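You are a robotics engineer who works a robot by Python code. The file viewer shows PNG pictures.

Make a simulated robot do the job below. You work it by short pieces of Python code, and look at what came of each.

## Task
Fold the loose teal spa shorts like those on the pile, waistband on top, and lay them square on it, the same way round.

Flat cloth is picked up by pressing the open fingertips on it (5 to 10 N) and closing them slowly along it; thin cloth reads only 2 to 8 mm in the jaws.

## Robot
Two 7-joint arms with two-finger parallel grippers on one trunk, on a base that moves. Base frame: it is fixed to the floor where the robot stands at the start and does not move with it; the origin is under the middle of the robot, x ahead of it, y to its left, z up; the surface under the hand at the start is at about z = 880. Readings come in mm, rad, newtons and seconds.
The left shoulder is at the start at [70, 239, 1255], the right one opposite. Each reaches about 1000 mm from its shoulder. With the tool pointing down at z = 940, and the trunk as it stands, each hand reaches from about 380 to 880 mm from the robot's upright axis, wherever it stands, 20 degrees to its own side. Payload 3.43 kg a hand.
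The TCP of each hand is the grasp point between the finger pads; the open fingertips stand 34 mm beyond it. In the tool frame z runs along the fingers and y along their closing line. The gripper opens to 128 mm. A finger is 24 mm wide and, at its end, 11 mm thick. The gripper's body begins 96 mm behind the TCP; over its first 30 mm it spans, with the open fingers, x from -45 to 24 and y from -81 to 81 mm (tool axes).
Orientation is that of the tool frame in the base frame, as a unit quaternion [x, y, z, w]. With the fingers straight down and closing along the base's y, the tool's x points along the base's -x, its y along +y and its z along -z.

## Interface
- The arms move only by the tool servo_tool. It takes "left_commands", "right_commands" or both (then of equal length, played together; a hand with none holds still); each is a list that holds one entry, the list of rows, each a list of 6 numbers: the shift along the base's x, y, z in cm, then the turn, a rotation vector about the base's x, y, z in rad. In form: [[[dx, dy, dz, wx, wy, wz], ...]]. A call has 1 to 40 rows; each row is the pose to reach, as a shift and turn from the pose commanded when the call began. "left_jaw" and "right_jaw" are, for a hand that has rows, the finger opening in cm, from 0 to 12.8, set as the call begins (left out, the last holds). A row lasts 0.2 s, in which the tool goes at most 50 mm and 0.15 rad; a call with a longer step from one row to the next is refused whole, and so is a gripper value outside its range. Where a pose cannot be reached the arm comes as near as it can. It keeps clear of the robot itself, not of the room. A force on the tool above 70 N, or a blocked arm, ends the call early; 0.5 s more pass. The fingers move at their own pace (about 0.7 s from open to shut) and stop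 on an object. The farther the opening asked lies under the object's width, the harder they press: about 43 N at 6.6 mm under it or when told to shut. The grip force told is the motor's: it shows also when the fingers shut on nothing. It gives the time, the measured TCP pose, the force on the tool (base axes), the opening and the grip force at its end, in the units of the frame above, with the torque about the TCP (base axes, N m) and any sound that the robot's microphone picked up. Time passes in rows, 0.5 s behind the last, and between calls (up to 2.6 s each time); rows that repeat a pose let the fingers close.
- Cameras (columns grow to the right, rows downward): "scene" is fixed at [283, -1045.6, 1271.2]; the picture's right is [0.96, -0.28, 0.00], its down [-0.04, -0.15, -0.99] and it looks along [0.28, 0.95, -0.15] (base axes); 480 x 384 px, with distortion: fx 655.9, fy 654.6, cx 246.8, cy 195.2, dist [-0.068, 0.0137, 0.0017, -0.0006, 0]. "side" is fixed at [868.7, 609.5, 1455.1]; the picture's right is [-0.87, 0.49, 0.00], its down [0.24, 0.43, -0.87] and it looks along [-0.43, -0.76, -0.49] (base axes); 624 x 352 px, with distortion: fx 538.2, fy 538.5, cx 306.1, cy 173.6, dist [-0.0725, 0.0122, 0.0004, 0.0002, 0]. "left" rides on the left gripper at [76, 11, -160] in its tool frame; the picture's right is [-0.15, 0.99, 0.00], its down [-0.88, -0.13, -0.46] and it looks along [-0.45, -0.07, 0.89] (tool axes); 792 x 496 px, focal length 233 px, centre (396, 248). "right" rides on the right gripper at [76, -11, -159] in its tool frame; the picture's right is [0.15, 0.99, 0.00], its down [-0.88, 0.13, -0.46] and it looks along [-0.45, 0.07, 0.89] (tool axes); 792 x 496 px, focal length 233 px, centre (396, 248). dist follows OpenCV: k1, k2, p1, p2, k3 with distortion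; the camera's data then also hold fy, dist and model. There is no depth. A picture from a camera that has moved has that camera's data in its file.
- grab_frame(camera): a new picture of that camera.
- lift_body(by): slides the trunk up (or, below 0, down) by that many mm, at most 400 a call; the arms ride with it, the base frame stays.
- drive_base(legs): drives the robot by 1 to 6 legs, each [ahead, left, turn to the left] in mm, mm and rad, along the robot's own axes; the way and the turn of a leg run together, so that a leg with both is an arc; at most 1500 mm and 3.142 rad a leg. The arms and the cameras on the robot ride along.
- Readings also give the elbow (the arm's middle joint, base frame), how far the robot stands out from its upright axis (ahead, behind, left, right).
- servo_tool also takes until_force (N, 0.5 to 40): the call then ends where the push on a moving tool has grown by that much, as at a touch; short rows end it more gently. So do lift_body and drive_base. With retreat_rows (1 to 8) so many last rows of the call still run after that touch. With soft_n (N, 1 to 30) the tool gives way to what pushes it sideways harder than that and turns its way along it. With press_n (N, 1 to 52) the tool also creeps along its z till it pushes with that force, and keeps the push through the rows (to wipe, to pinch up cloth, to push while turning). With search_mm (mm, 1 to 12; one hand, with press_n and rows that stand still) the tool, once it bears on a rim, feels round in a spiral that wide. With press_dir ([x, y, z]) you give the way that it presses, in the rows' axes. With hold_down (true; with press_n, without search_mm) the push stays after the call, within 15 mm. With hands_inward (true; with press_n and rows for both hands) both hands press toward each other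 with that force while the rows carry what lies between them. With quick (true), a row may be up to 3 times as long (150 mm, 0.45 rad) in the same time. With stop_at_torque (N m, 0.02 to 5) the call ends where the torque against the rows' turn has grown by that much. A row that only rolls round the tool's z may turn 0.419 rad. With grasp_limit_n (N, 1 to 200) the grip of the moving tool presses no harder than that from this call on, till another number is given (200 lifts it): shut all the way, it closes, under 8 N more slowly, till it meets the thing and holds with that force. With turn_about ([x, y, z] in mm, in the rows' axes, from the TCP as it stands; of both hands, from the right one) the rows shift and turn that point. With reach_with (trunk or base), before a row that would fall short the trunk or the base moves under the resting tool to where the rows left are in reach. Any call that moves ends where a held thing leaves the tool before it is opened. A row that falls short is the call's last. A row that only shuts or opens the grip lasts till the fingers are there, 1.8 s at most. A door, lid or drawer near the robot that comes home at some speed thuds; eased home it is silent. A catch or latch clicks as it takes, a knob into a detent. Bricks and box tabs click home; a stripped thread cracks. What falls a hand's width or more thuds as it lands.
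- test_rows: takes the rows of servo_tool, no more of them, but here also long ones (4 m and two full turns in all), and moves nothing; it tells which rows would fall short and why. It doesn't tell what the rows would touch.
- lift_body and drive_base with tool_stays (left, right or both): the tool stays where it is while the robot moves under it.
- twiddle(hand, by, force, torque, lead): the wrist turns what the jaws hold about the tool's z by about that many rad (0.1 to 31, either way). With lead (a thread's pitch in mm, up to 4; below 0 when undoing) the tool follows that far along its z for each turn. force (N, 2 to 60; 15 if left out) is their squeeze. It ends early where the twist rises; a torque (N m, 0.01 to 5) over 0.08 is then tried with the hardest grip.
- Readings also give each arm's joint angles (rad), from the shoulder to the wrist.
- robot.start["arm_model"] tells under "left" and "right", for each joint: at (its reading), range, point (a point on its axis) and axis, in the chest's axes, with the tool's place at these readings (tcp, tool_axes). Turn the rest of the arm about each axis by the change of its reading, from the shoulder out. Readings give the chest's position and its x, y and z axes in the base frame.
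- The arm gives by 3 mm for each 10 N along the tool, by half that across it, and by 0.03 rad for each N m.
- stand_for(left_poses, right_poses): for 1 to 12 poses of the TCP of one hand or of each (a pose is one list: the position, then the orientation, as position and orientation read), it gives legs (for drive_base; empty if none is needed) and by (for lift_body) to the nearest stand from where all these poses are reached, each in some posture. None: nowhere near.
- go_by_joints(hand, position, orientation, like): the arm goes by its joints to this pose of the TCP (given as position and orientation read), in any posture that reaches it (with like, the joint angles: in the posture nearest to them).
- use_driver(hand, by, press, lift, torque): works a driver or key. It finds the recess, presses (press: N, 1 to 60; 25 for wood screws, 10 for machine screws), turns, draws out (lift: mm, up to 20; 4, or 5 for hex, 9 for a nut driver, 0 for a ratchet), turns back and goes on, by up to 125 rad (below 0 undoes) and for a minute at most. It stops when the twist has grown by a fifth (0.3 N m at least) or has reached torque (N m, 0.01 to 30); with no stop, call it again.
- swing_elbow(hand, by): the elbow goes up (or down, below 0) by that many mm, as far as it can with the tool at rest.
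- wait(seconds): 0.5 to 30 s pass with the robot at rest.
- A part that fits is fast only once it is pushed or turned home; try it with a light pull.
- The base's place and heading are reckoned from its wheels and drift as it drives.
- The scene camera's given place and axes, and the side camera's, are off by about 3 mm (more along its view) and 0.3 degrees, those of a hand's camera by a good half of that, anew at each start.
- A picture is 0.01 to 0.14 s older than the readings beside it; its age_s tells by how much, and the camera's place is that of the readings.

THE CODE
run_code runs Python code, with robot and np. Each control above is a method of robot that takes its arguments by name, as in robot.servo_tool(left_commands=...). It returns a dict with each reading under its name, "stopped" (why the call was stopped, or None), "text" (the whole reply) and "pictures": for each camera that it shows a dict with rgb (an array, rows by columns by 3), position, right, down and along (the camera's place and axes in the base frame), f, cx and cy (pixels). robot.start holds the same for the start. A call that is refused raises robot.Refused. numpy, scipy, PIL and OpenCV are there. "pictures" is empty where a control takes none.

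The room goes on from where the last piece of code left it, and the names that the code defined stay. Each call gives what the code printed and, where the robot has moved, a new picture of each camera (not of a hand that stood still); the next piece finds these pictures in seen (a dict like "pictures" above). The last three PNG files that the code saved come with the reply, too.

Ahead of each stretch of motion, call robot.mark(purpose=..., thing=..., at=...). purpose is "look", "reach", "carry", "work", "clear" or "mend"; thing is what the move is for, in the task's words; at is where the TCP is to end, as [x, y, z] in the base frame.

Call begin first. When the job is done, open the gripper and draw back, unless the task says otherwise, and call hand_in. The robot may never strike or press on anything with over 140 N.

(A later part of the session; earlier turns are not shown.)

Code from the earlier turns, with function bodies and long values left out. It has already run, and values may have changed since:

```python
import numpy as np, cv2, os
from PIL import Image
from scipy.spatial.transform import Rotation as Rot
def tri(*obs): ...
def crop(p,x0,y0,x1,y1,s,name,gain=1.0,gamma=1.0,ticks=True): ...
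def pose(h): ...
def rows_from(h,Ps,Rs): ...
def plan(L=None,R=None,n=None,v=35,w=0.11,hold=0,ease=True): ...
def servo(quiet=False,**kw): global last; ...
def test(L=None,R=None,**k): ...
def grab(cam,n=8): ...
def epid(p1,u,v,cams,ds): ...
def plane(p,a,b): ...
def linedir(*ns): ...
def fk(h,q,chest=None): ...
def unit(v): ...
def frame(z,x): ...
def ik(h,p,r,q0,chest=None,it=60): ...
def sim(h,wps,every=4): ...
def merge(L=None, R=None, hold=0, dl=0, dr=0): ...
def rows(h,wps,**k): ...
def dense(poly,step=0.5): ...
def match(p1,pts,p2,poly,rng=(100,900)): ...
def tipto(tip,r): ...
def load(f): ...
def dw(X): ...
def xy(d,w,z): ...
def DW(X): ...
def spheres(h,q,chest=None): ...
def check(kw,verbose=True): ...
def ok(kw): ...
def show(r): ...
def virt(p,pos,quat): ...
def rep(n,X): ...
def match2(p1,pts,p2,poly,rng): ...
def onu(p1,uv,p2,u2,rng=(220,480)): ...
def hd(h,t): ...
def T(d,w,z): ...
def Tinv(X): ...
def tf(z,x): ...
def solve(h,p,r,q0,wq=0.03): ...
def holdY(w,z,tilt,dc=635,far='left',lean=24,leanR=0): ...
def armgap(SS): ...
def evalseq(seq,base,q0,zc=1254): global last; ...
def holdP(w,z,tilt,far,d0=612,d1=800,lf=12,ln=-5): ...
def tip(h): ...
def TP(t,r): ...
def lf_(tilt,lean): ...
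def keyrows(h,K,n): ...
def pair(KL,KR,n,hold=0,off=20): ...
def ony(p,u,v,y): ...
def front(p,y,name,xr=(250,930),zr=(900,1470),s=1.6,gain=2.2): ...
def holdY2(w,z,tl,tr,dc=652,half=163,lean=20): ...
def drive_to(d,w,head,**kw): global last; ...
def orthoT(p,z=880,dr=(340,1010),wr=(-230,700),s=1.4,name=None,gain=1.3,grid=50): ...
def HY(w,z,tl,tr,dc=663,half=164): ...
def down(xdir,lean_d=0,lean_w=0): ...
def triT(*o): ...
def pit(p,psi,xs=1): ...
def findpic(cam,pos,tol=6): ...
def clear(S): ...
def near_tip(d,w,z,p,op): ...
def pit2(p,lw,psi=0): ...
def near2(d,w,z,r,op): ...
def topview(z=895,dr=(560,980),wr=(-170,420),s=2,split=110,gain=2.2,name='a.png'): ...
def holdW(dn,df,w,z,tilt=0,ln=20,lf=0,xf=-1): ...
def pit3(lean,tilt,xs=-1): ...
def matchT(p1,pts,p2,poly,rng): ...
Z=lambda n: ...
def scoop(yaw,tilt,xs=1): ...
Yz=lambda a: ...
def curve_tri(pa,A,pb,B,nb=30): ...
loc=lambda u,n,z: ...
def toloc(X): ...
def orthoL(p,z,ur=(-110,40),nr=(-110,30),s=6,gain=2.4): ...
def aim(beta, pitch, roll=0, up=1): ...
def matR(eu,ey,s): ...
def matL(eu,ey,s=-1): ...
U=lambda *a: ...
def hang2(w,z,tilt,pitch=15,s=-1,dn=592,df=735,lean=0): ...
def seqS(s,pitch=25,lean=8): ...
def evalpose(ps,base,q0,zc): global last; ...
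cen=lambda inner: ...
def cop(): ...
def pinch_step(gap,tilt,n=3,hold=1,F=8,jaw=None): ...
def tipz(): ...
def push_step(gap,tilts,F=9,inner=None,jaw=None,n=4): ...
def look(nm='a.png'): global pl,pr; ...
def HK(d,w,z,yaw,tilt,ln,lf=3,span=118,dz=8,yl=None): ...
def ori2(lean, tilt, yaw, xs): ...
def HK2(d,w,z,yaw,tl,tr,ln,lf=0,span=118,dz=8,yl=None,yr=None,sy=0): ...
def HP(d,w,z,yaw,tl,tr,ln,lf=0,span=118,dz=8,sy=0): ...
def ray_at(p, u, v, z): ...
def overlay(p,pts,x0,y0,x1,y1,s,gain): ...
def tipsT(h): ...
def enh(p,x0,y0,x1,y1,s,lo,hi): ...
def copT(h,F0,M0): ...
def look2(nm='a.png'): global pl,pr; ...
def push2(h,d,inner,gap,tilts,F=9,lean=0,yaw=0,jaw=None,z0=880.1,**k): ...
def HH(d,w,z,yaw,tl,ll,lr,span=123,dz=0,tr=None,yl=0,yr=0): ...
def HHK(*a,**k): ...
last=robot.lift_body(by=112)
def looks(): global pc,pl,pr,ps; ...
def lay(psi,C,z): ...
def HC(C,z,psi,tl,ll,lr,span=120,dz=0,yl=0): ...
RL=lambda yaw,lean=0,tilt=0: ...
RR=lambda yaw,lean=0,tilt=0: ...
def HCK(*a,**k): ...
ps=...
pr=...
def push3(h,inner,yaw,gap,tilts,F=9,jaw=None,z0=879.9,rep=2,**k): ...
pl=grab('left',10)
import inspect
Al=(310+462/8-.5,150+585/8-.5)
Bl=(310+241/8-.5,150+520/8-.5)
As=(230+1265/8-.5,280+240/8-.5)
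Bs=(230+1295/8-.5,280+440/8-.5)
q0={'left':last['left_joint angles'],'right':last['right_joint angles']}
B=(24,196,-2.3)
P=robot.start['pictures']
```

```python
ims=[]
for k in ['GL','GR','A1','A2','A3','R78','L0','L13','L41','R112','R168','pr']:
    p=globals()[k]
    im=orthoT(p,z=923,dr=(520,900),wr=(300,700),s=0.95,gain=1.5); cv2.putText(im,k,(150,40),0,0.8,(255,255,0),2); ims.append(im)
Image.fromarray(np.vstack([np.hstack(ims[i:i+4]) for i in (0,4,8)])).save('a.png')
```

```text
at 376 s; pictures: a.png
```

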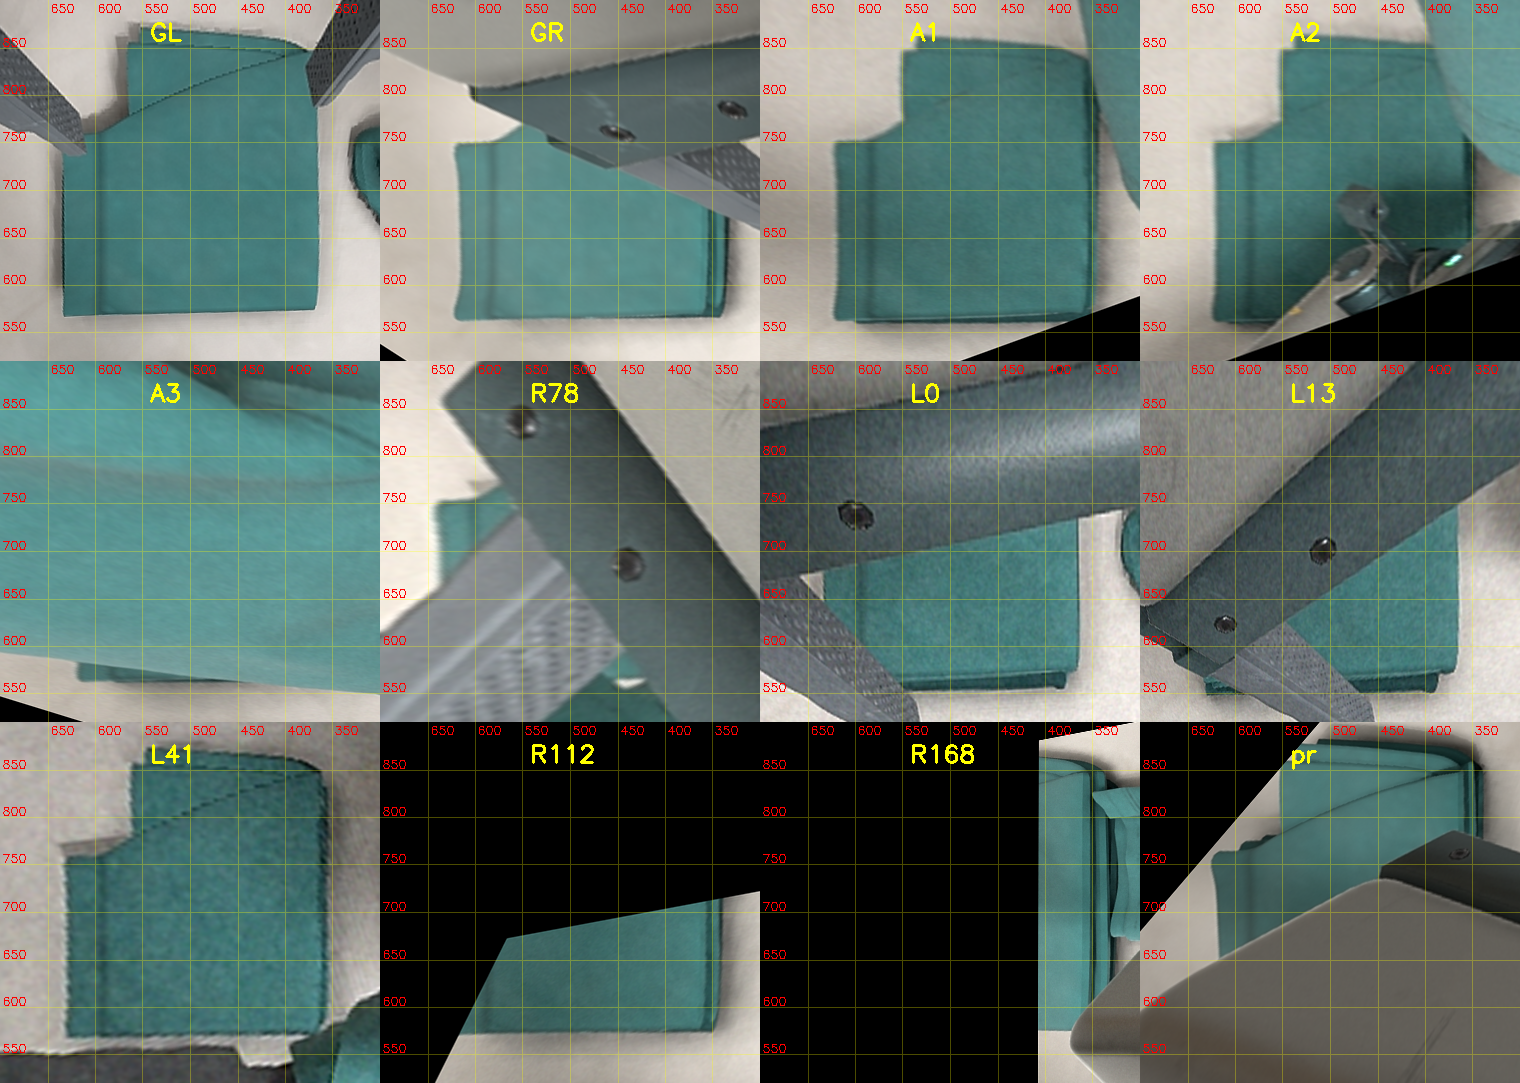

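```python
qs={'left':[1.6,0.3,-1.8,1.6,-1.7,1.3,1.5],'right':[1.5,0.3,-1.8,0.9,-1.6,1.4,1.0]}
qs2={'left':[1.6,0.4,-1.6,1.1,-1.6,1.3,-1.0],'right':[1.5,0.3,-1.8,1.0,-1.6,1.2,2.3]}
poses=[('grip',{'left':(T(455,238,882),RL(168,0,12.5)),'right':(T(841,158,882),RR(-13,2,-12.5))},qs,(1200,1250,1300)),
 ('hang',{'left':(T(500,330,1150),RL(140,0,0)),'right':(T(800,80,1150),RR(-40,0,0))},qs,(1350,1440)),
 ('land',{'left':(T(870,545,1175),RL(90,0,-25)),'right':(T(870,125,1175),RR(-90,0,25))},qs2,(1350,1440)),
 ('end',{'left':(T(640,545,935),RL(90,0,-25)),'right':(T(610,125,895),RR(-90,0,25))},qs2,(1250,1350,1440))]
for B in [(24,196,-2.3),(50,196,-2.3),(50,230,-2.3),(55,230,5),(59,199,18.56)]:
    print(B)
    for name,ps_,q,zs in poses:
        for z in zs:
            e,cl,ga,gh,Q=evalpose(ps_,B,q,z); print('  ',name,z,'err %.0f clear %.0f arms %.0f'%(e,cl,ga),Q['left'].round(1),Q['right'].round(1))
```

```text
(24, 196, -2.3)
   grip 1200 err 0 clear 33 arms 127 [ 1.6  0.4 -1.7  2.1 -1.6  1.2  1.4] [ 1.5  0.  -1.8  0.5 -1.6  1.6  0.8]
   grip 1250 err 0 clear 33 arms 112 [ 1.5  0.4 -1.8  2.1 -1.7  1.2  1.4] [ 1.5 -0.  -1.8  0.4 -1.6  1.5  0.8]
   grip 1300 err 3 clear 36 arms 76 [ 1.4  0.3 -1.9  2.  -1.8  1.1  1.4] [ 1.4 -0.1 -1.8  0.2 -1.6  1.5  0.7]
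   hang 1350 err 0 clear 74 arms 234 [ 1.8  0.4 -1.6  2.  -1.4  1.5  0.7] [ 1.7  0.5 -1.7  1.1 -1.4  1.6  1.5]
   hang 1440 err 0 clear 74 arms 234 [ 1.7  0.4 -1.8  2.1 -1.5  1.4  0.8] [ 1.6  0.5 -1.7  1.2 -1.5  1.5  1.5]
   land 1350 err 0 clear 75 arms 263 [ 1.7  0.4 -1.6  1.  -1.7  1.2 -1.2] [ 1.8  0.5 -1.8  1.3 -1.7  1.3  2.6]
   land 1440 err 0 clear 75 arms 263 [ 1.6  0.4 -1.6  1.  -1.7  1.1 -1.1] [ 1.7  0.5 -1.8  1.3 -1.8  1.2  2.7]
   end 1250 err 0 clear 51 arms 262 [ 1.5  0.9 -1.6  2.  -2.1  1.2 -0.6] [ 0.9  0.6 -1.1  2.2 -2.5  1.9  3. ]
   end 1350 err 0 clear 91 arms 262 [ 1.3  0.8 -1.6  1.9 -2.2  1.1 -0.5] [ 0.8  0.6 -1.2  2.1 -2.6  1.7  3. ]
   end 1440 err 0 clear 91 arms 262 [ 1.1  0.8 -1.6  1.7 -2.4  1.  -0.5] [ 0.7  0.6 -1.3  1.9 -2.7  1.5  3. ]
(50, 196, -2.3)
   grip 1200 err 0 clear 33 arms 169 [ 1.6  0.4 -1.7  2.2 -1.6  1.2  1.5] [ 1.6  0.1 -1.8  0.8 -1.6  1.6  1. ]
   grip 1250 err 0 clear 33 arms 167 [ 1.5  0.4 -1.8  2.2 -1.8  1.2  1.5] [ 1.5  0.1 -1.8  0.7 -1.6  1.5  1. ]
   grip 1300 err 0 clear 33 arms 162 [ 1.4  0.4 -1.9  2.1 -1.9  1.1  1.4] [ 1.4  0.1 -1.8  0.6 -1.6  1.5  1. ]
   hang 1350 err 0 clear 74 arms 234 [ 1.8  0.5 -1.6  2.1 -1.4  1.5  0.8] [ 1.7  0.5 -1.7  1.3 -1.4  1.6  1.6]
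   hang 1440 err 0 clear 74 arms 234 [ 1.7  0.4 -1.8  2.1 -1.6  1.4  0.8] [ 1.6  0.5 -1.7  1.3 -1.5  1.5  1.6]
   land 1350 err 0 clear 75 arms 263 [ 1.7  0.5 -1.6  1.1 -1.7  1.2 -1.1] [ 1.8  0.5 -1.8  1.4 -1.8  1.3  2.7]
   land 1440 err 0 clear 75 arms 263 [ 1.6  0.5 -1.6  1.1 -1.8  1.1 -1. ] [ 1.7  0.5 -1.8  1.4 -1.9  1.2  2.7]
   end 1250 err 6 clear 33 arms 265 [ 1.4  0.9 -1.6  2.  -2.1  1.2 -0.5] [ 0.8  0.6 -1.   2.3 -2.5  2.   3. ]
   end 1350 err 0 clear 91 arms 262 [ 1.3  0.9 -1.6  2.  -2.3  1.1 -0.5] [ 0.7  0.6 -1.1  2.2 -2.7  1.8  3. ]
   end 1440 err 0 clear 91 arms 262 [ 1.1  0.8 -1.6  1.8 -2.4  1.  -0.5] [ 0.6  0.6 -1.2  2.  -2.8  1.6  3. ]
(50, 230, -2.3)
   grip 1200 err 0 clear 33 arms 164 [ 1.6  0.3 -1.7  2.1 -1.6  1.2  1.5] [ 1.6  0.2 -1.8  0.9 -1.6  1.6  1. ]
   grip 1250 err 0 clear 33 arms 163 [ 1.5  0.3 -1.8  2.1 -1.8  1.2  1.5] [ 1.5  0.2 -1.8  0.8 -1.6  1.5  1. ]
   grip 1300 err 0 clear 33 arms 161 [ 1.4  0.3 -1.9  2.1 -1.9  1.1  1.5] [ 1.4  0.2 -1.8  0.7 -1.6  1.4  1. ]
   hang 1350 err 0 clear 74 arms 234 [ 1.8  0.4 -1.6  2.1 -1.4  1.5  0.8] [ 1.8  0.6 -1.7  1.3 -1.4  1.6  1.5]
   hang 1440 err 0 clear 74 arms 234 [ 1.7  0.4 -1.8  2.1 -1.6  1.4  0.9] [ 1.6  0.6 -1.7  1.3 -1.5  1.5  1.6]
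   land 1350 err 0 clear 75 arms 263 [ 1.7  0.4 -1.6  1.1 -1.7  1.3 -1. ] [ 1.8  0.6 -1.8  1.5 -1.8  1.3  2.6]
   land 1440 err 0 clear 75 arms 263 [ 1.6  0.4 -1.6  1.2 -1.8  1.1 -1. ] [ 1.7  0.6 -1.8  1.5 -1.9  1.2  2.7]
   end 1250 err 0 clear 44 arms 262 [ 1.4  0.9 -1.6  2.1 -2.1  1.3 -0.4] [ 0.8  0.7 -1.   2.3 -2.5  1.9  3. ]
   end 1350 err 0 clear 91 arms 262 [ 1.3  0.8 -1.6  2.  -2.3  1.2 -0.4] [ 0.7  0.7 -1.2  2.2 -2.6  1.7  3. ]
   end 1440 err 0 clear 91 arms 262 [ 1.1  0.8 -1.6  1.8 -2.4  1.1 -0.4] [ 0.6  0.7 -1.2  2.  -2.8  1.5  3. ]
(55, 230, 5)
   grip 1200 err 0 clear 33 arms 176 [ 1.6  0.1 -1.7  2.1 -1.6  1.2  1.4] [ 1.6  0.5 -1.8  1.1 -1.6  1.6  1.1]
   grip 1250 err 0 clear 33 arms 180 [ 1.5  0.1 -1.8  2.  -1.7  1.2  1.4] [ 1.5  0.4 -1.8  1.1 -1.6  1.5  1.1]
   grip 1300 err 0 clear 33 arms 185 [ 1.4  0.1 -1.8  2.  -1.8  1.2  1.4] [ 1.5  0.4 -1.8  1.  -1.6  1.4  1.1]
   hang 1350 err 0 clear 70 arms 234 [ 1.8  0.2 -1.6  2.  -1.4  1.5  0.8] [ 1.8  0.8 -1.7  1.5 -1.4  1.6  1.6]
   hang 1440 err 0 clear 67 arms 234 [ 1.7  0.2 -1.7  2.  -1.5  1.4  0.8] [ 1.6  0.8 -1.8  1.5 -1.5  1.4  1.6]
   land 1350 err 0 clear 75 arms 263 [ 1.7  0.2 -1.6  1.  -1.7  1.2 -1.1] [ 1.8  0.8 -1.8  1.6 -1.8  1.4  2.7]
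   land 1440 err 0 clear 72 arms 263 [ 1.6  0.2 -1.6  1.  -1.7  1.1 -1. ] [ 1.7  0.8 -1.8  1.6 -1.9  1.2  2.8]
   end 1250 err 8 clear 32 arms 266 [ 1.5  0.7 -1.6  2.  -2.1  1.3 -0.5] [ 0.6  0.8 -0.8  2.4 -2.5  2.   3. ]
   end 1350 err 0 clear 91 arms 262 [ 1.3  0.7 -1.6  1.9 -2.3  1.2 -0.5] [ 0.5  0.8 -1.   2.3 -2.7  1.7  3. ]
   end 1440 err 3 clear 91 arms 262 [ 1.1  0.6 -1.7  1.8 -2.4  1.1 -0.5] [ 0.4  0.8 -1.   2.1 -2.8  1.5  3. ]
(59, 199, 18.56)
   grip 1200 err 0 clear 33 arms 181 [ 1.5 -0.  -1.7  1.9 -1.6  1.3  1.2] [ 1.6  0.8 -1.8  1.4 -1.6  1.6  1.3]
   grip 1250 err 0 clear 33 arms 189 [ 1.5 -0.  -1.8  1.9 -1.7  1.2  1.2] [ 1.6  0.8 -1.9  1.3 -1.6  1.5  1.3]
   grip 1300 err 0 clear 33 arms 200 [ 1.4 -0.  -1.8  1.9 -1.7  1.2  1.2] [ 1.5  0.8 -1.9  1.3 -1.6  1.4  1.3]
   hang 1350 err 0 clear 29 arms 234 [ 1.7  0.1 -1.6  1.9 -1.4  1.5  0.6] [ 1.8  1.1 -1.7  1.7 -1.5  1.6  1.7]
   hang 1440 err 0 clear 26 arms 234 [ 1.6  0.  -1.7  1.9 -1.5  1.4  0.6] [ 1.7  1.1 -1.8  1.7 -1.5  1.5  1.8]
   land 1350 err 0 clear 37 arms 263 [ 1.7 -0.2 -1.5  0.3 -1.6  1.2 -1.5] [ 1.8  1.1 -1.7  1.8 -1.9  1.5  2.8]
   land 1440 err 0 clear 35 arms 263 [ 1.5 -0.2 -1.6  0.4 -1.6  1.1 -1.5] [ 1.7  1.1 -1.8  1.8 -2.   1.3  2.9]
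   end 1250 err 40 clear 20 arms 265 [ 1.5  0.4 -1.6  1.8 -2.   1.2 -0.7] [ 0.3  0.9 -0.5  2.5 -2.5  2.   3. ]
   end 1350 err 0 clear 80 arms 262 [ 1.3  0.4 -1.7  1.7 -2.2  1.1 -0.7] [ 0.2  0.8 -0.6  2.4 -2.8  1.8  3. ]
   end 1440 err 19 clear 91 arms 264 [ 1.2  0.4 -1.7  1.6 -2.3  1.  -0.7] [ 0.1  0.8 -0.7  2.2 -2.8  1.6  3. ]
at 376 s; pictures: none, as the robot has not moved
```

```python
robot.mark(purpose='reach',thing='spa shorts, inner hem corner and fold end of the waistband',at=T(450,228,918).tolist())
last=robot.lift_body(by=-200,tool_stays='both'); show(last)
print(Tinv(tip('left')),Tinv(tip('right')),last['chest position'],np.round(last['left_joint angles'],2),np.round(last['right_joint angles'],2))
def edgepose(h,inner,yaw,gap,t,z,flip=False,lean=0):
    # inner: inner finger's face; outer finger lies along e and is lower by tilt t; z: height of the tip centre
    xs=1 if h=='right' else -1; e=np.array([np.sin(np.radians(-yaw)),np.cos(np.radians(-yaw))]); a=np.radians(t)
    r=Yz(yaw+180)*pit3(-lean,t,xs) if flip else Yz(yaw)*pit3(lean,-t,xs)
    c=np.array(inner)+e*gap/2*np.cos(a)
    return TP(T(c[0],c[1],z),r)
L=edgepose('left',(447,205),-12,52,-3,915,flip=True); R=edgepose('right',(833,153),-13,54,5,915,lean=1.5)
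kw=plan(L=[L],R=[R],v=15,w=0.06); print(len(kw['left_commands'][0])); print(ok(kw))
```

```text
t 379.6 stopped None
left [480.3, 123.1, 979.8] [0.995, -0.102, 0.0, 0.01] F [0.2, 0.2, -0.1] w 50.2 0.0 elbow [569.0, 444.0, 1293.0] q [1.676, 0.166, -1.785, 2.096, -1.59, 1.332, 1.759]
right [834.5, 7.2, 992.4] [0.969, -0.243, 0.026, 0.033] F [0.5, 0.5, -0.1] w 55.4 0.0 elbow [539.0, -158.0, 1270.0] q [1.621, 0.272, -1.77, 1.004, -1.515, 1.461, 1.178]
[446.93277774 214.14988083 945.8067964 ] [818.56800827 168.25222582 958.52004701] [68.1, 185.4, 1254.8] [ 1.68  0.17 -1.78  2.1  -1.59  1.33  1.76] [ 1.62  0.27 -1.77  1.   -1.52  1.46  1.18]
5
('right', 'wall') min 39 at row 4 end 39
('right', 'board') min 68 at row 4 end 68
rows 5 arm-arm 82 at 4 ik err {'left': np.float64(0.0), 'right': np.float64(0.0)} {'left': [1.65, 0.15, -1.85, 2.06, -1.63, 1.35, 1.54], 'right': [1.53, 0.11, -1.77, 0.64, -1.5, 1.47, 0.91]}
every row is in reach
True
at 380 s; pictures: scene, side
```

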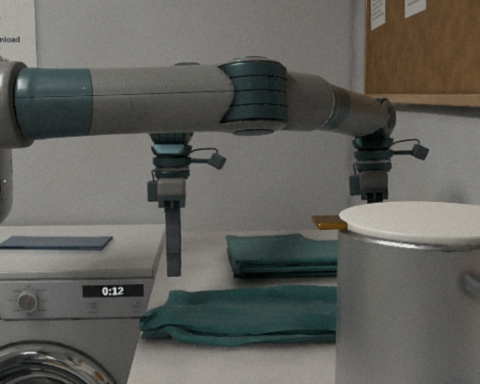

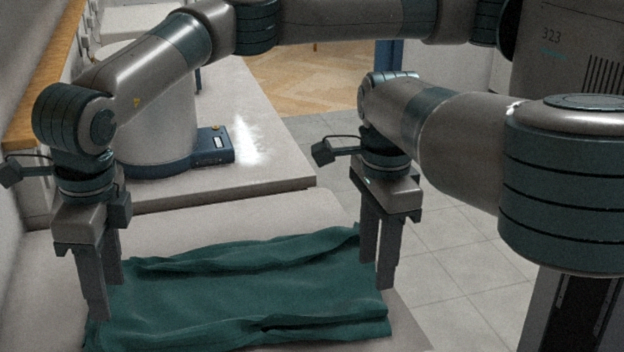

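```python
servo(**kw,left_jaw=5.2,right_jaw=5.4)
tipsT('left'); tipsT('right')
F0L=np.array(last['left_force']);M0L=np.array(last['left_ft_torque']);F0R=np.array(last['right_force']);M0R=np.array(last['right_ft_torque'])
pl0,pr0=pl,pr
looks()
def mark_fingers(im,h,dr,wr,s):
    p,r=pose(h); g=last[h+'_gripper_width']/2
    for y0,y1 in((-g-11,-g),(g,g+11)):
        P=Tinv(np.array([p+r.apply([x,y,34]) for x,y in((-12,y0),(12,y0),(12,y1),(-12,y1))]))
        cv2.polylines(im,[np.c_[(wr[1]-P[:,1])*s,(dr[1]-P[:,0])*s].round().astype(np.int32)],True,(255,0,255),1)
    return im
dr,wr=(400,560),(130,330); Image.fromarray(mark_fingers(orthoT(pl,z=890,dr=dr,wr=wr,s=5,gain=1.5,grid=20),'left',dr,wr,5)).save('a.png')
dr,wr=(760,920),(80,280); Image.fromarray(mark_fingers(orthoT(pr,z=885,dr=dr,wr=wr,s=5,gain=1.5,grid=20),'right',dr,wr,5)).save('b.png')
crop(ps,60,230,420,352,4,'c.png',gain=1.6)
```

```text
t 381.8 stopped None
left [488.1, 135.0, 947.9] [0.98, -0.199, 0.002, -0.024] F [0.0, 0.1, 0.4] w 53.0 0.0 elbow [571.0, 437.0, 1278.0] q [1.644, 0.148, -1.848, 2.065, -1.634, 1.351, 1.557]
right [858.5, 14.6, 948.0] [0.977, -0.21, 0.003, 0.047] F [0.1, 0.2, 0.2] w 55.4 0.1 elbow [549.0, -97.0, 1235.0] q [1.539, 0.131, -1.775, 0.689, -1.506, 1.468, 0.944]
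left [[459.9, 266.3, 915.7], [457.7, 255.6, 915.2], [447.0, 203.7, 912.7], [444.8, 193.0, 912.1]] F [0.  0.1 0.4] M [-0.01, -0.03, -0.01]
right [[847.8, 216.9, 910.6], [845.4, 206.2, 911.6], [832.9, 152.5, 916.7], [830.5, 141.8, 917.7]] F [0.1 0.2 0.2] M [-0.02, 0.02, -0.01]
at 382 s; pictures: scene, right, left, side, a.png, b.png, c.png
```

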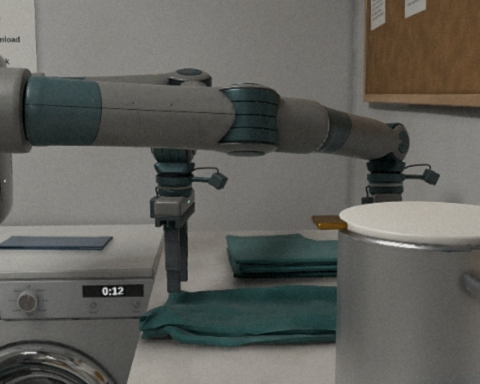

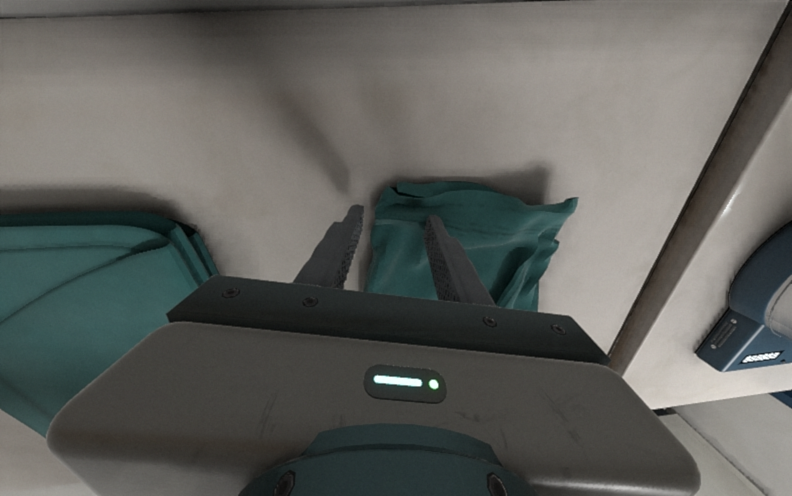

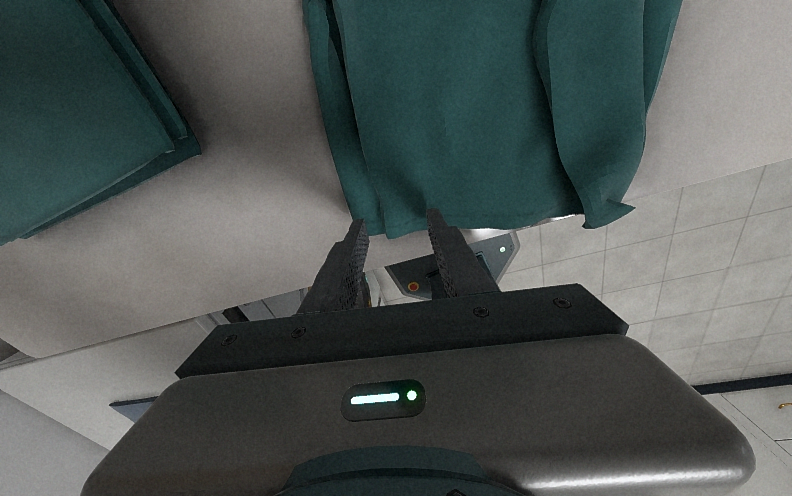

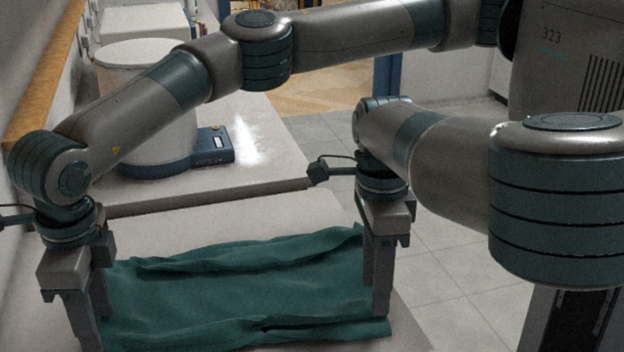

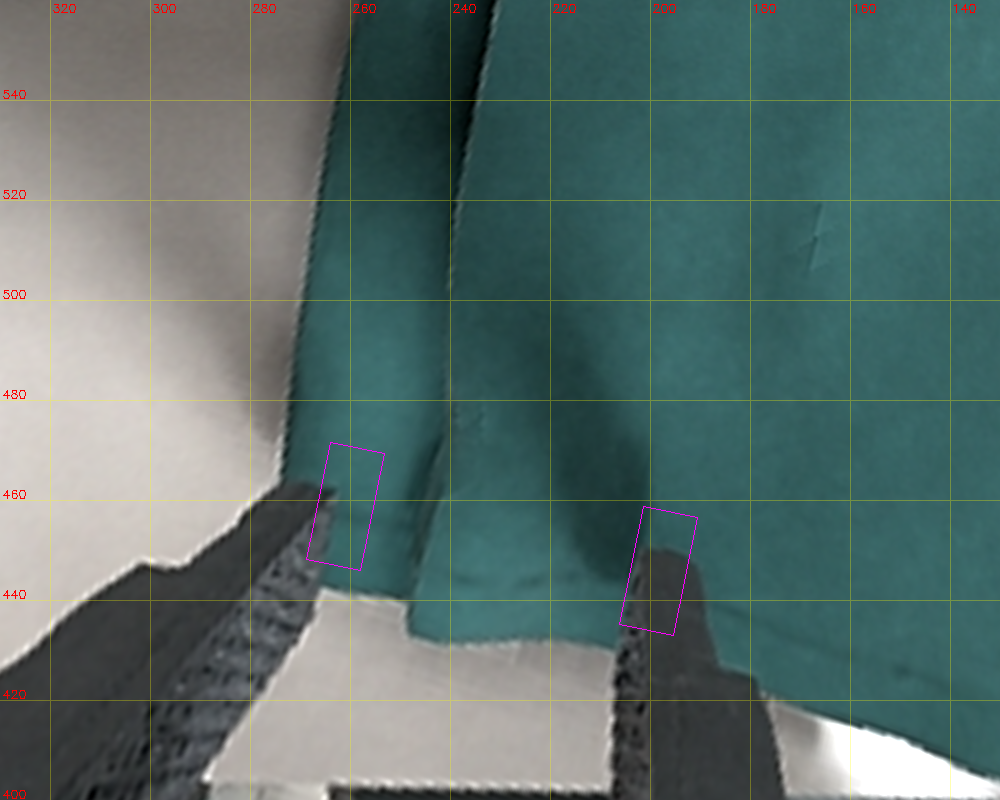

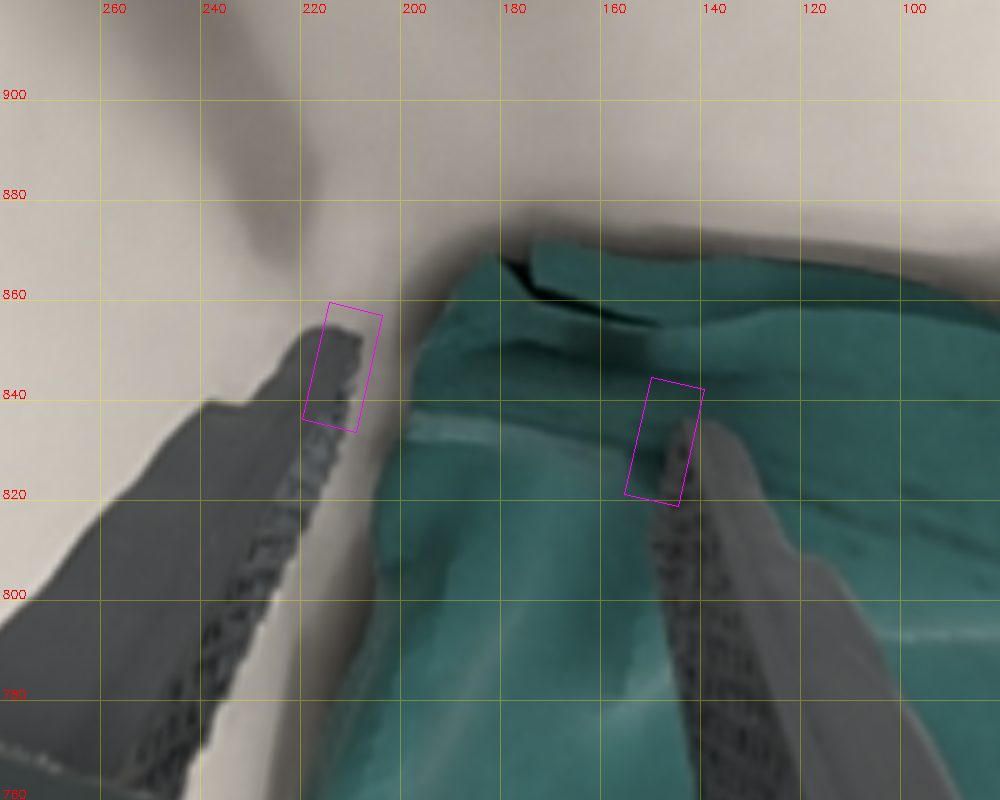

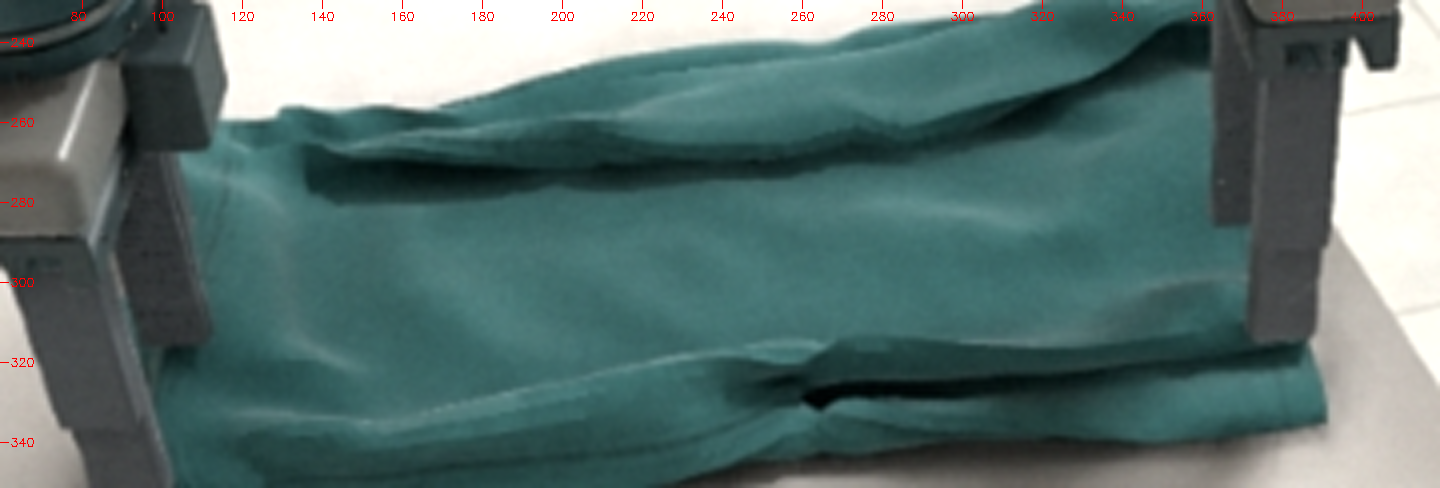

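```python
robot.mark(purpose='reach',thing='spa shorts, inner hem corner of the top leg',at=T(452,230,919).tolist())
kw=plan(L=[edgepose('left',(447,204),-12,53,-3,881,flip=True)],n=7,ease=False)
servo(**kw,until_force=5); copT('left',F0L,M0L)
pl=grab('left',8); ps=grab('side',8)
crop(pl,290,150,510,280,5,'a.png',gain=1.7); crop(ps,240,250,420,352,6,'b.png',gain=1.6)
```

```text
t 383.9 stopped stopped in row 7 (left hand): the force on the tool changed by as much as was asked; the commanded pose now lies on the row's line, as far along as the tool got
left [488.3, 133.9, 921.1] [0.979, -0.204, 0.005, -0.026] F [-0.4, -0.1, 1.4] w 50.2 0.1 elbow [571.0, 433.0, 1258.0] q [1.6, 0.138, -1.883, 2.049, -1.695, 1.339, 1.557]
right [858.4, 14.5, 947.9] [0.977, -0.21, 0.003, 0.047] F [0.3, -0.1, 0.8] w 55.4 0.1 elbow [549.0, -97.0, 1235.0] q [1.539, 0.129, -1.775, 0.689, -1.506, 1.468, 0.944]
  ! stopped in row 7 (left hand): the force on the tool changed by as much as was asked; the commanded pose now lies on the row's line, as far along as the tool got
left F d,w,z -0.4 -0.3 1.0 CoP d,w from tip centre 14.0 -104.0
left [[460.6, 264.0, 889.1], [458.3, 253.2, 888.5], [447.6, 204.3, 885.8], [445.3, 193.5, 885.2]] F [-0.4 -0.1  1.4] M [-0.12, -0.01, -0.02]
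at 384 s; pictures: scene, left, side, a.png, b.png
```

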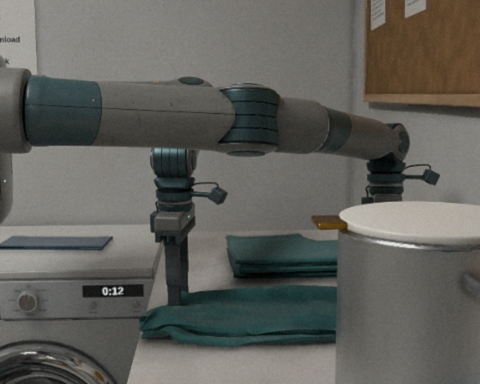

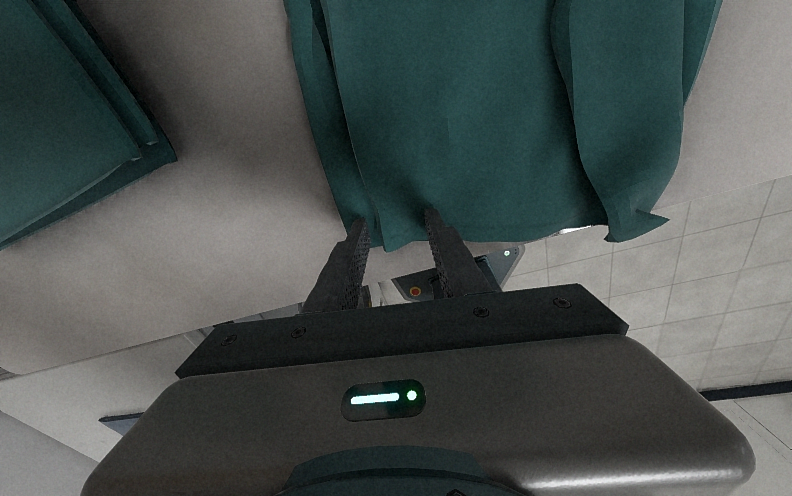

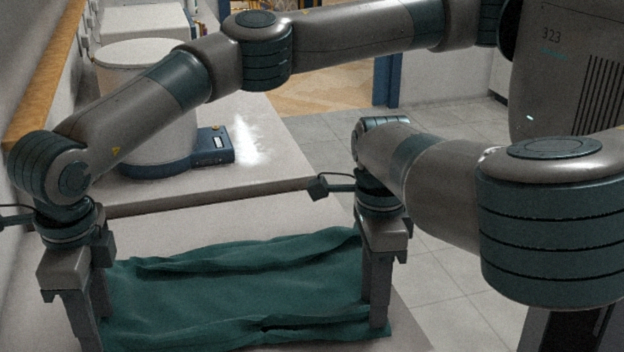

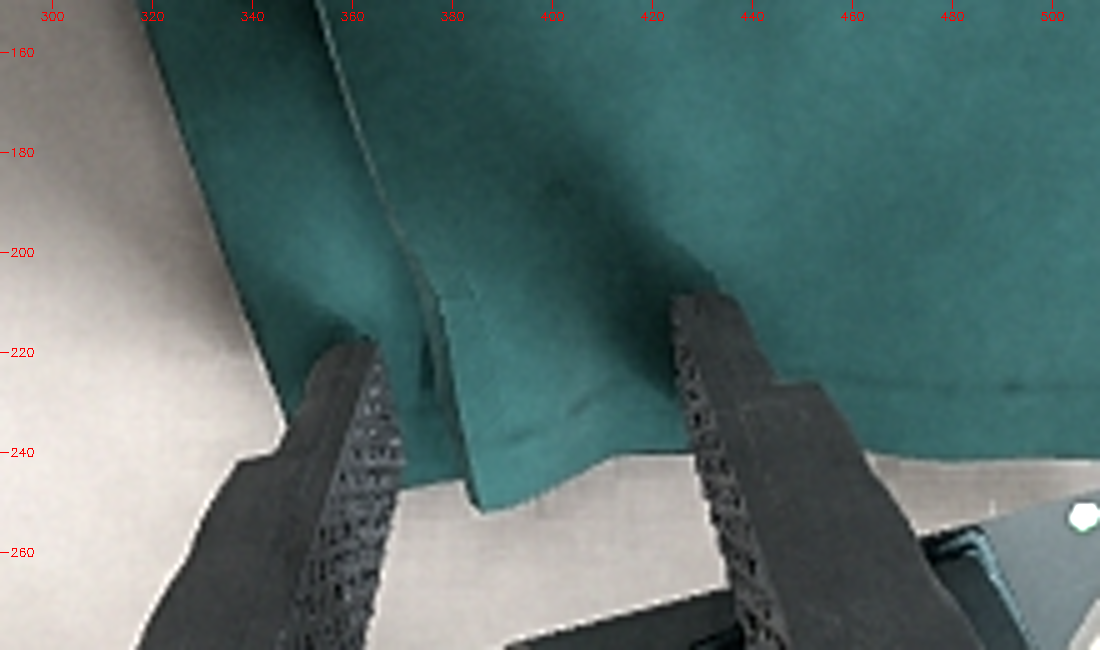

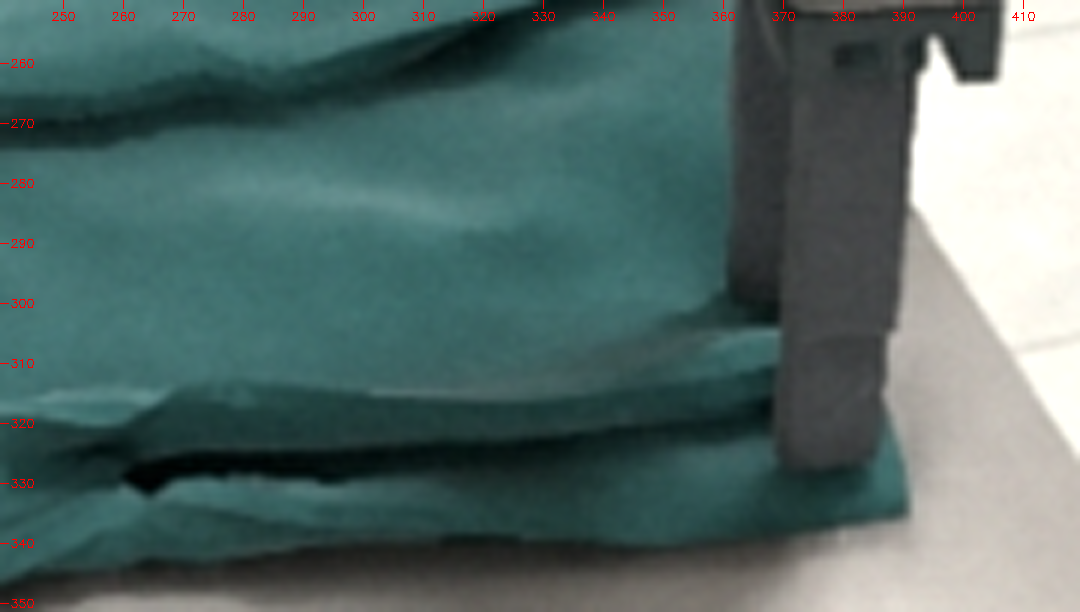

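```python
def stage(h,inner,yaw,gap,t,zc,jaw,flip=False,lean=0,rep=2,F=None,**k):
    wp=edgepose(h,inner,yaw,gap,t,zc,flip,lean); rr=rows_from(h,np.array([wp[0]]),Rot.concatenate([wp[1]]))*rep
    if F: k['press_n']=F
    servo(**{h+'_commands':[rr],h+'_jaw':jaw},quiet=True,**k); print(last['time_s'],last['stopped'],last[h+'_gripper_width'],last[h+'_gripper_force']); tipsT(h)
robot.mark(purpose='work',thing='spa shorts, pinch the top leg at its inner hem corner',at=T(448,207,920).tolist())
stage('left',(447.3,204),-12,30,-4,886.5,3.0,flip=True)
stage('left',(447.3,204),-12,4,-4,886,0,flip=True,rep=3)
pl=grab('left',8); ps=grab('side',8)
crop(pl,290,150,510,280,5,'a.png',gain=1.7); crop(ps,240,250,420,352,6,'b.png',gain=1.6)
```

```text
384.6 None 29.9 0.0
left [[455.4, 245.2, 888.7], [453.2, 234.4, 887.9], [447.0, 205.3, 885.7], [444.8, 194.5, 884.9]] F [0.7 1.5 2.4] M [-0.12, 0.08, -0.01]
385.6 None 3.6 43.5
left [[450.8, 218.9, 887.1], [448.5, 208.1, 886.3], [447.8, 204.6, 886.1], [445.5, 193.9, 885.2]] F [0.8 1.8 4.8] M [-0.03, 0.04, 0.01]
at 386 s; pictures: scene, left, side, a.png, b.png
```

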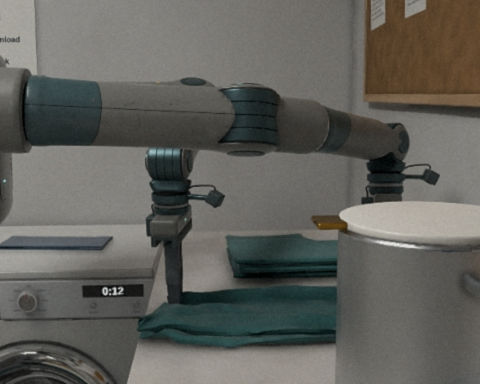

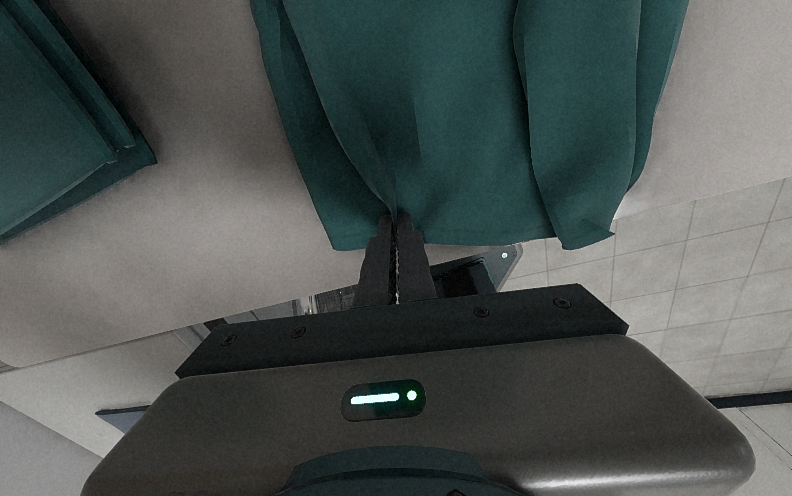

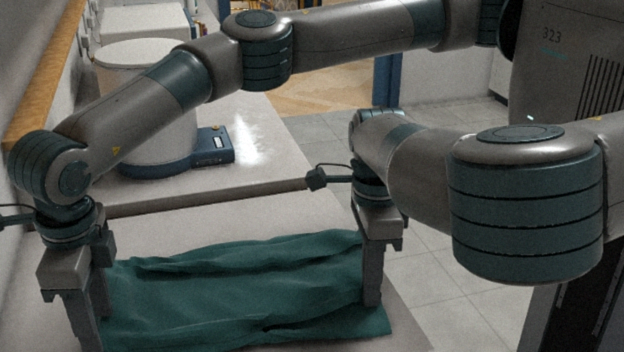

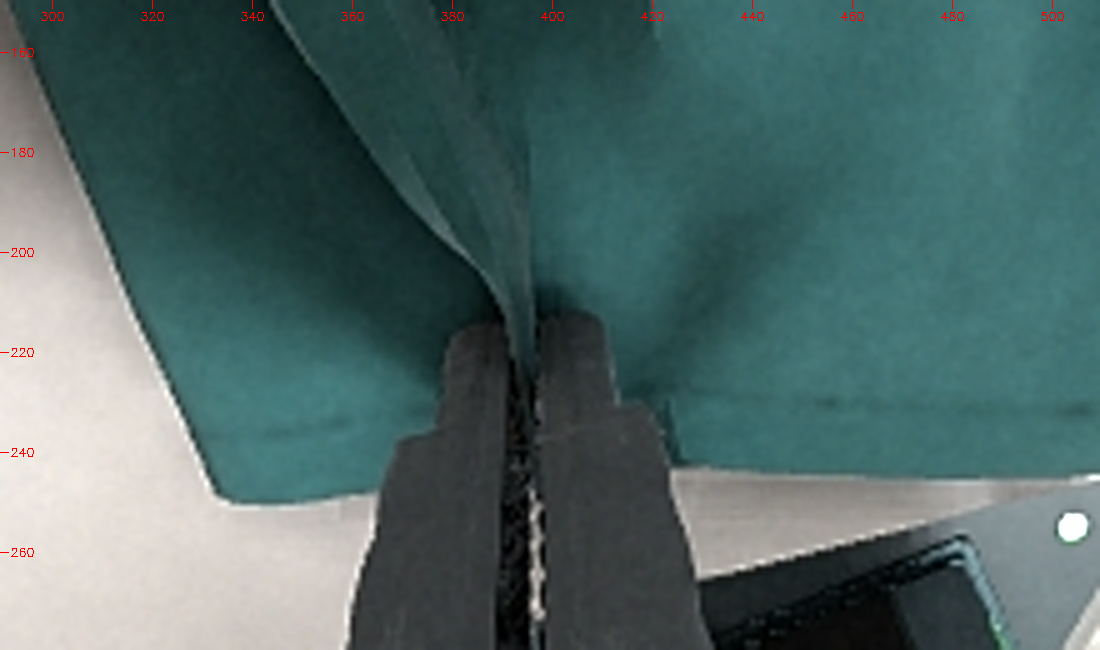

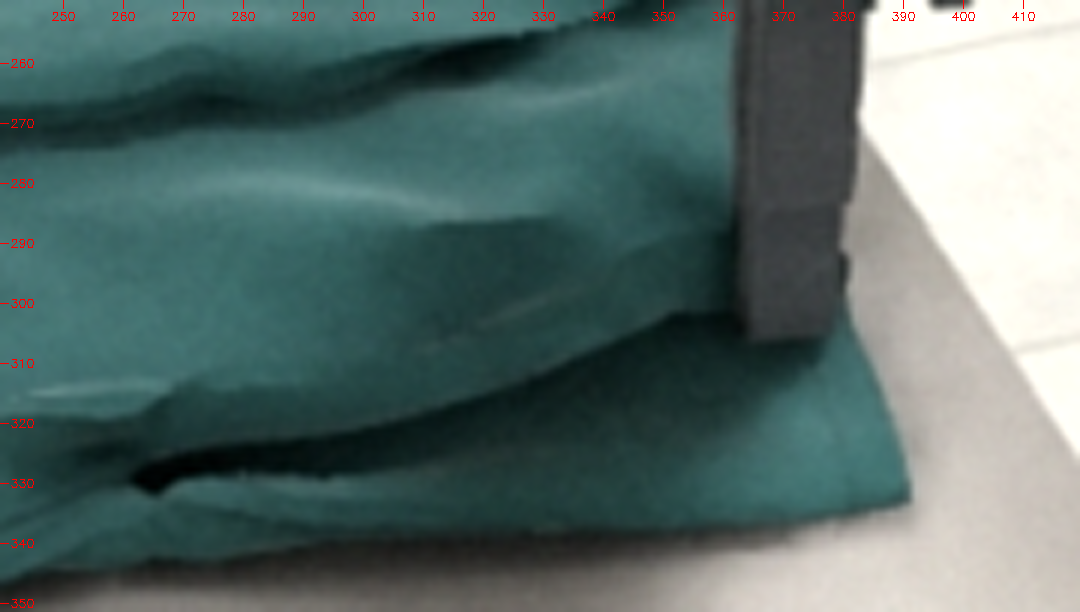

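```python
dr,wr=(370,600),(-40,320)
a=mark_fingers(orthoT(pl,z=884,dr=dr,wr=wr,s=3,gain=1.6,grid=20),'left',dr,wr,3); b=orthoT(pl0,z=884,dr=dr,wr=wr,s=3,gain=1.6,grid=20)
Image.fromarray(np.vstack([b,a])).save('a.png')
```

```text
at 386 s; pictures: a.png
```

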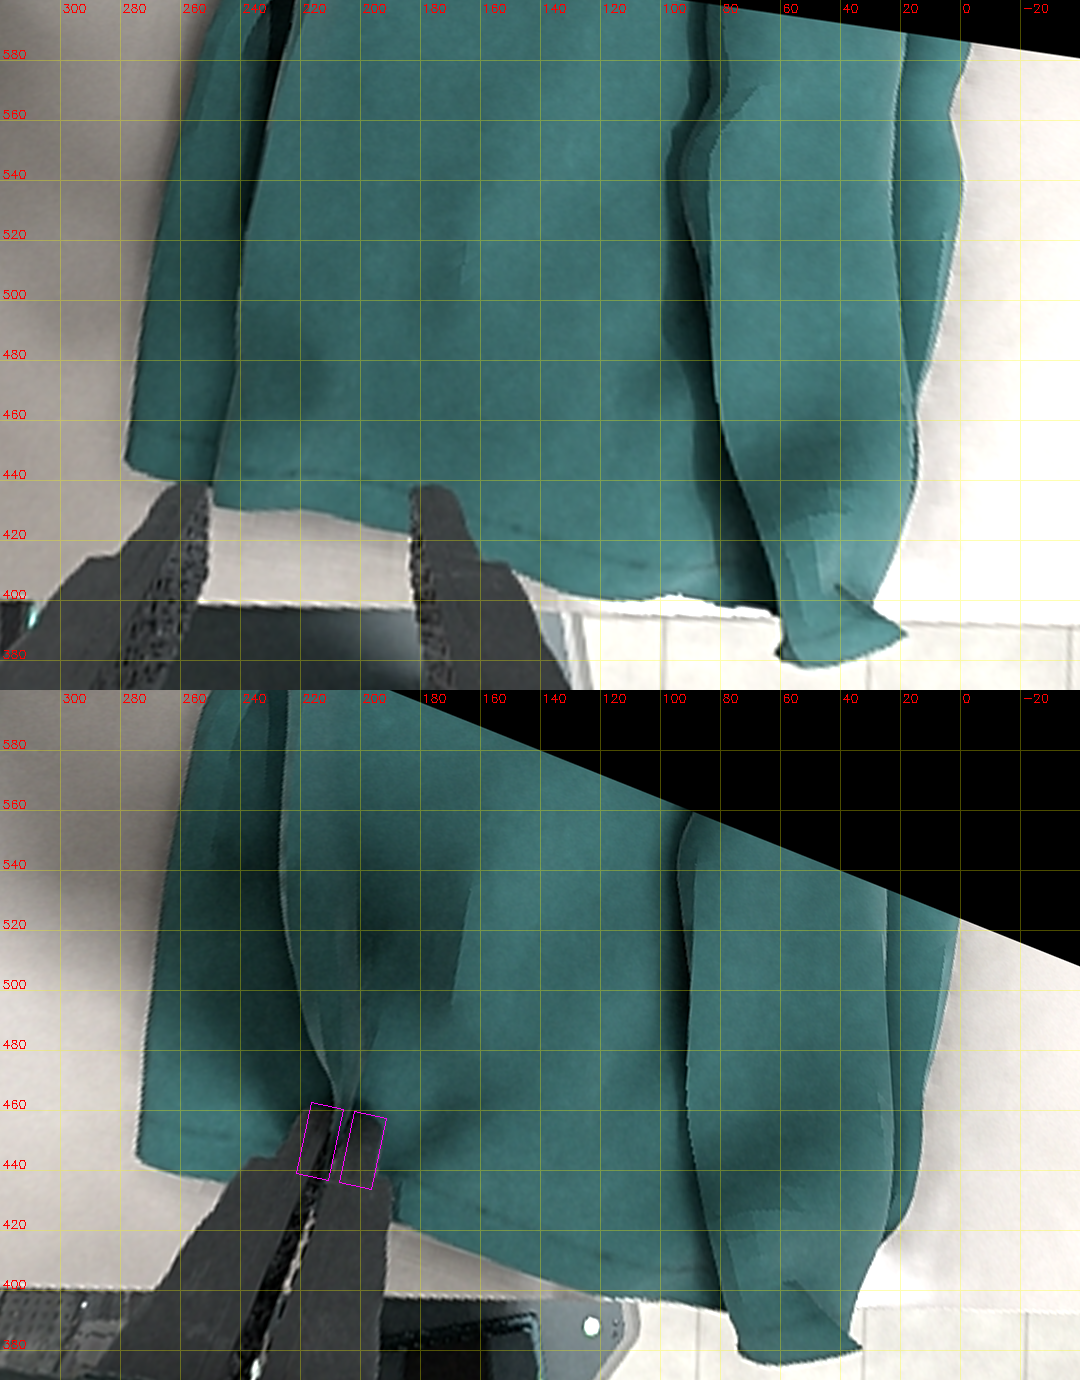

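```python
robot.mark(purpose='work',thing='spa shorts, line up the inner hem corners',at=T(451,218,922).tolist())
servo(**plan(L=[edgepose('left',(449,210),-12,4,-2,891,flip=True),edgepose('left',(450.3,216),-12,4,0,889,flip=True)],n=3),quiet=True); tipsT('left')
robot.mark(purpose='reach',thing='spa shorts, both inner hem corners',at=T(459,255,923).tolist())
servo(**plan(L=[edgepose('left',(451,220),-12,54,0,891,flip=True),edgepose('left',(452.5,228),-12,54,3,889.5,flip=True)],n=4),left_jaw=5.4,quiet=True); tipsT('left')
pl=grab('left',8); ps=grab('side',8)
dr,wr=(400,560),(130,330); Image.fromarray(mark_fingers(orthoT(pl,z=885,dr=dr,wr=wr,s=5,gain=1.7,grid=20),'left',dr,wr,5)).save('a.png'); crop(ps,240,250,420,352,6,'b.png',gain=1.6)
```

```text
left [[453.2, 229.9, 887.9], [450.9, 219.2, 888.0], [450.2, 215.8, 888.0], [447.9, 205.1, 888.1]] F [ 0.1 -0.5  0.2] M [0.0, 0.0, 0.01]
left [[466.1, 291.5, 888.0], [463.8, 280.8, 888.5], [452.5, 228.1, 891.1], [450.2, 217.4, 891.7]] F [-0.1 -0.4  0.1] M [0.05, -0.02, -0.02]
at 388 s; pictures: scene, left, side, a.png, b.png
```

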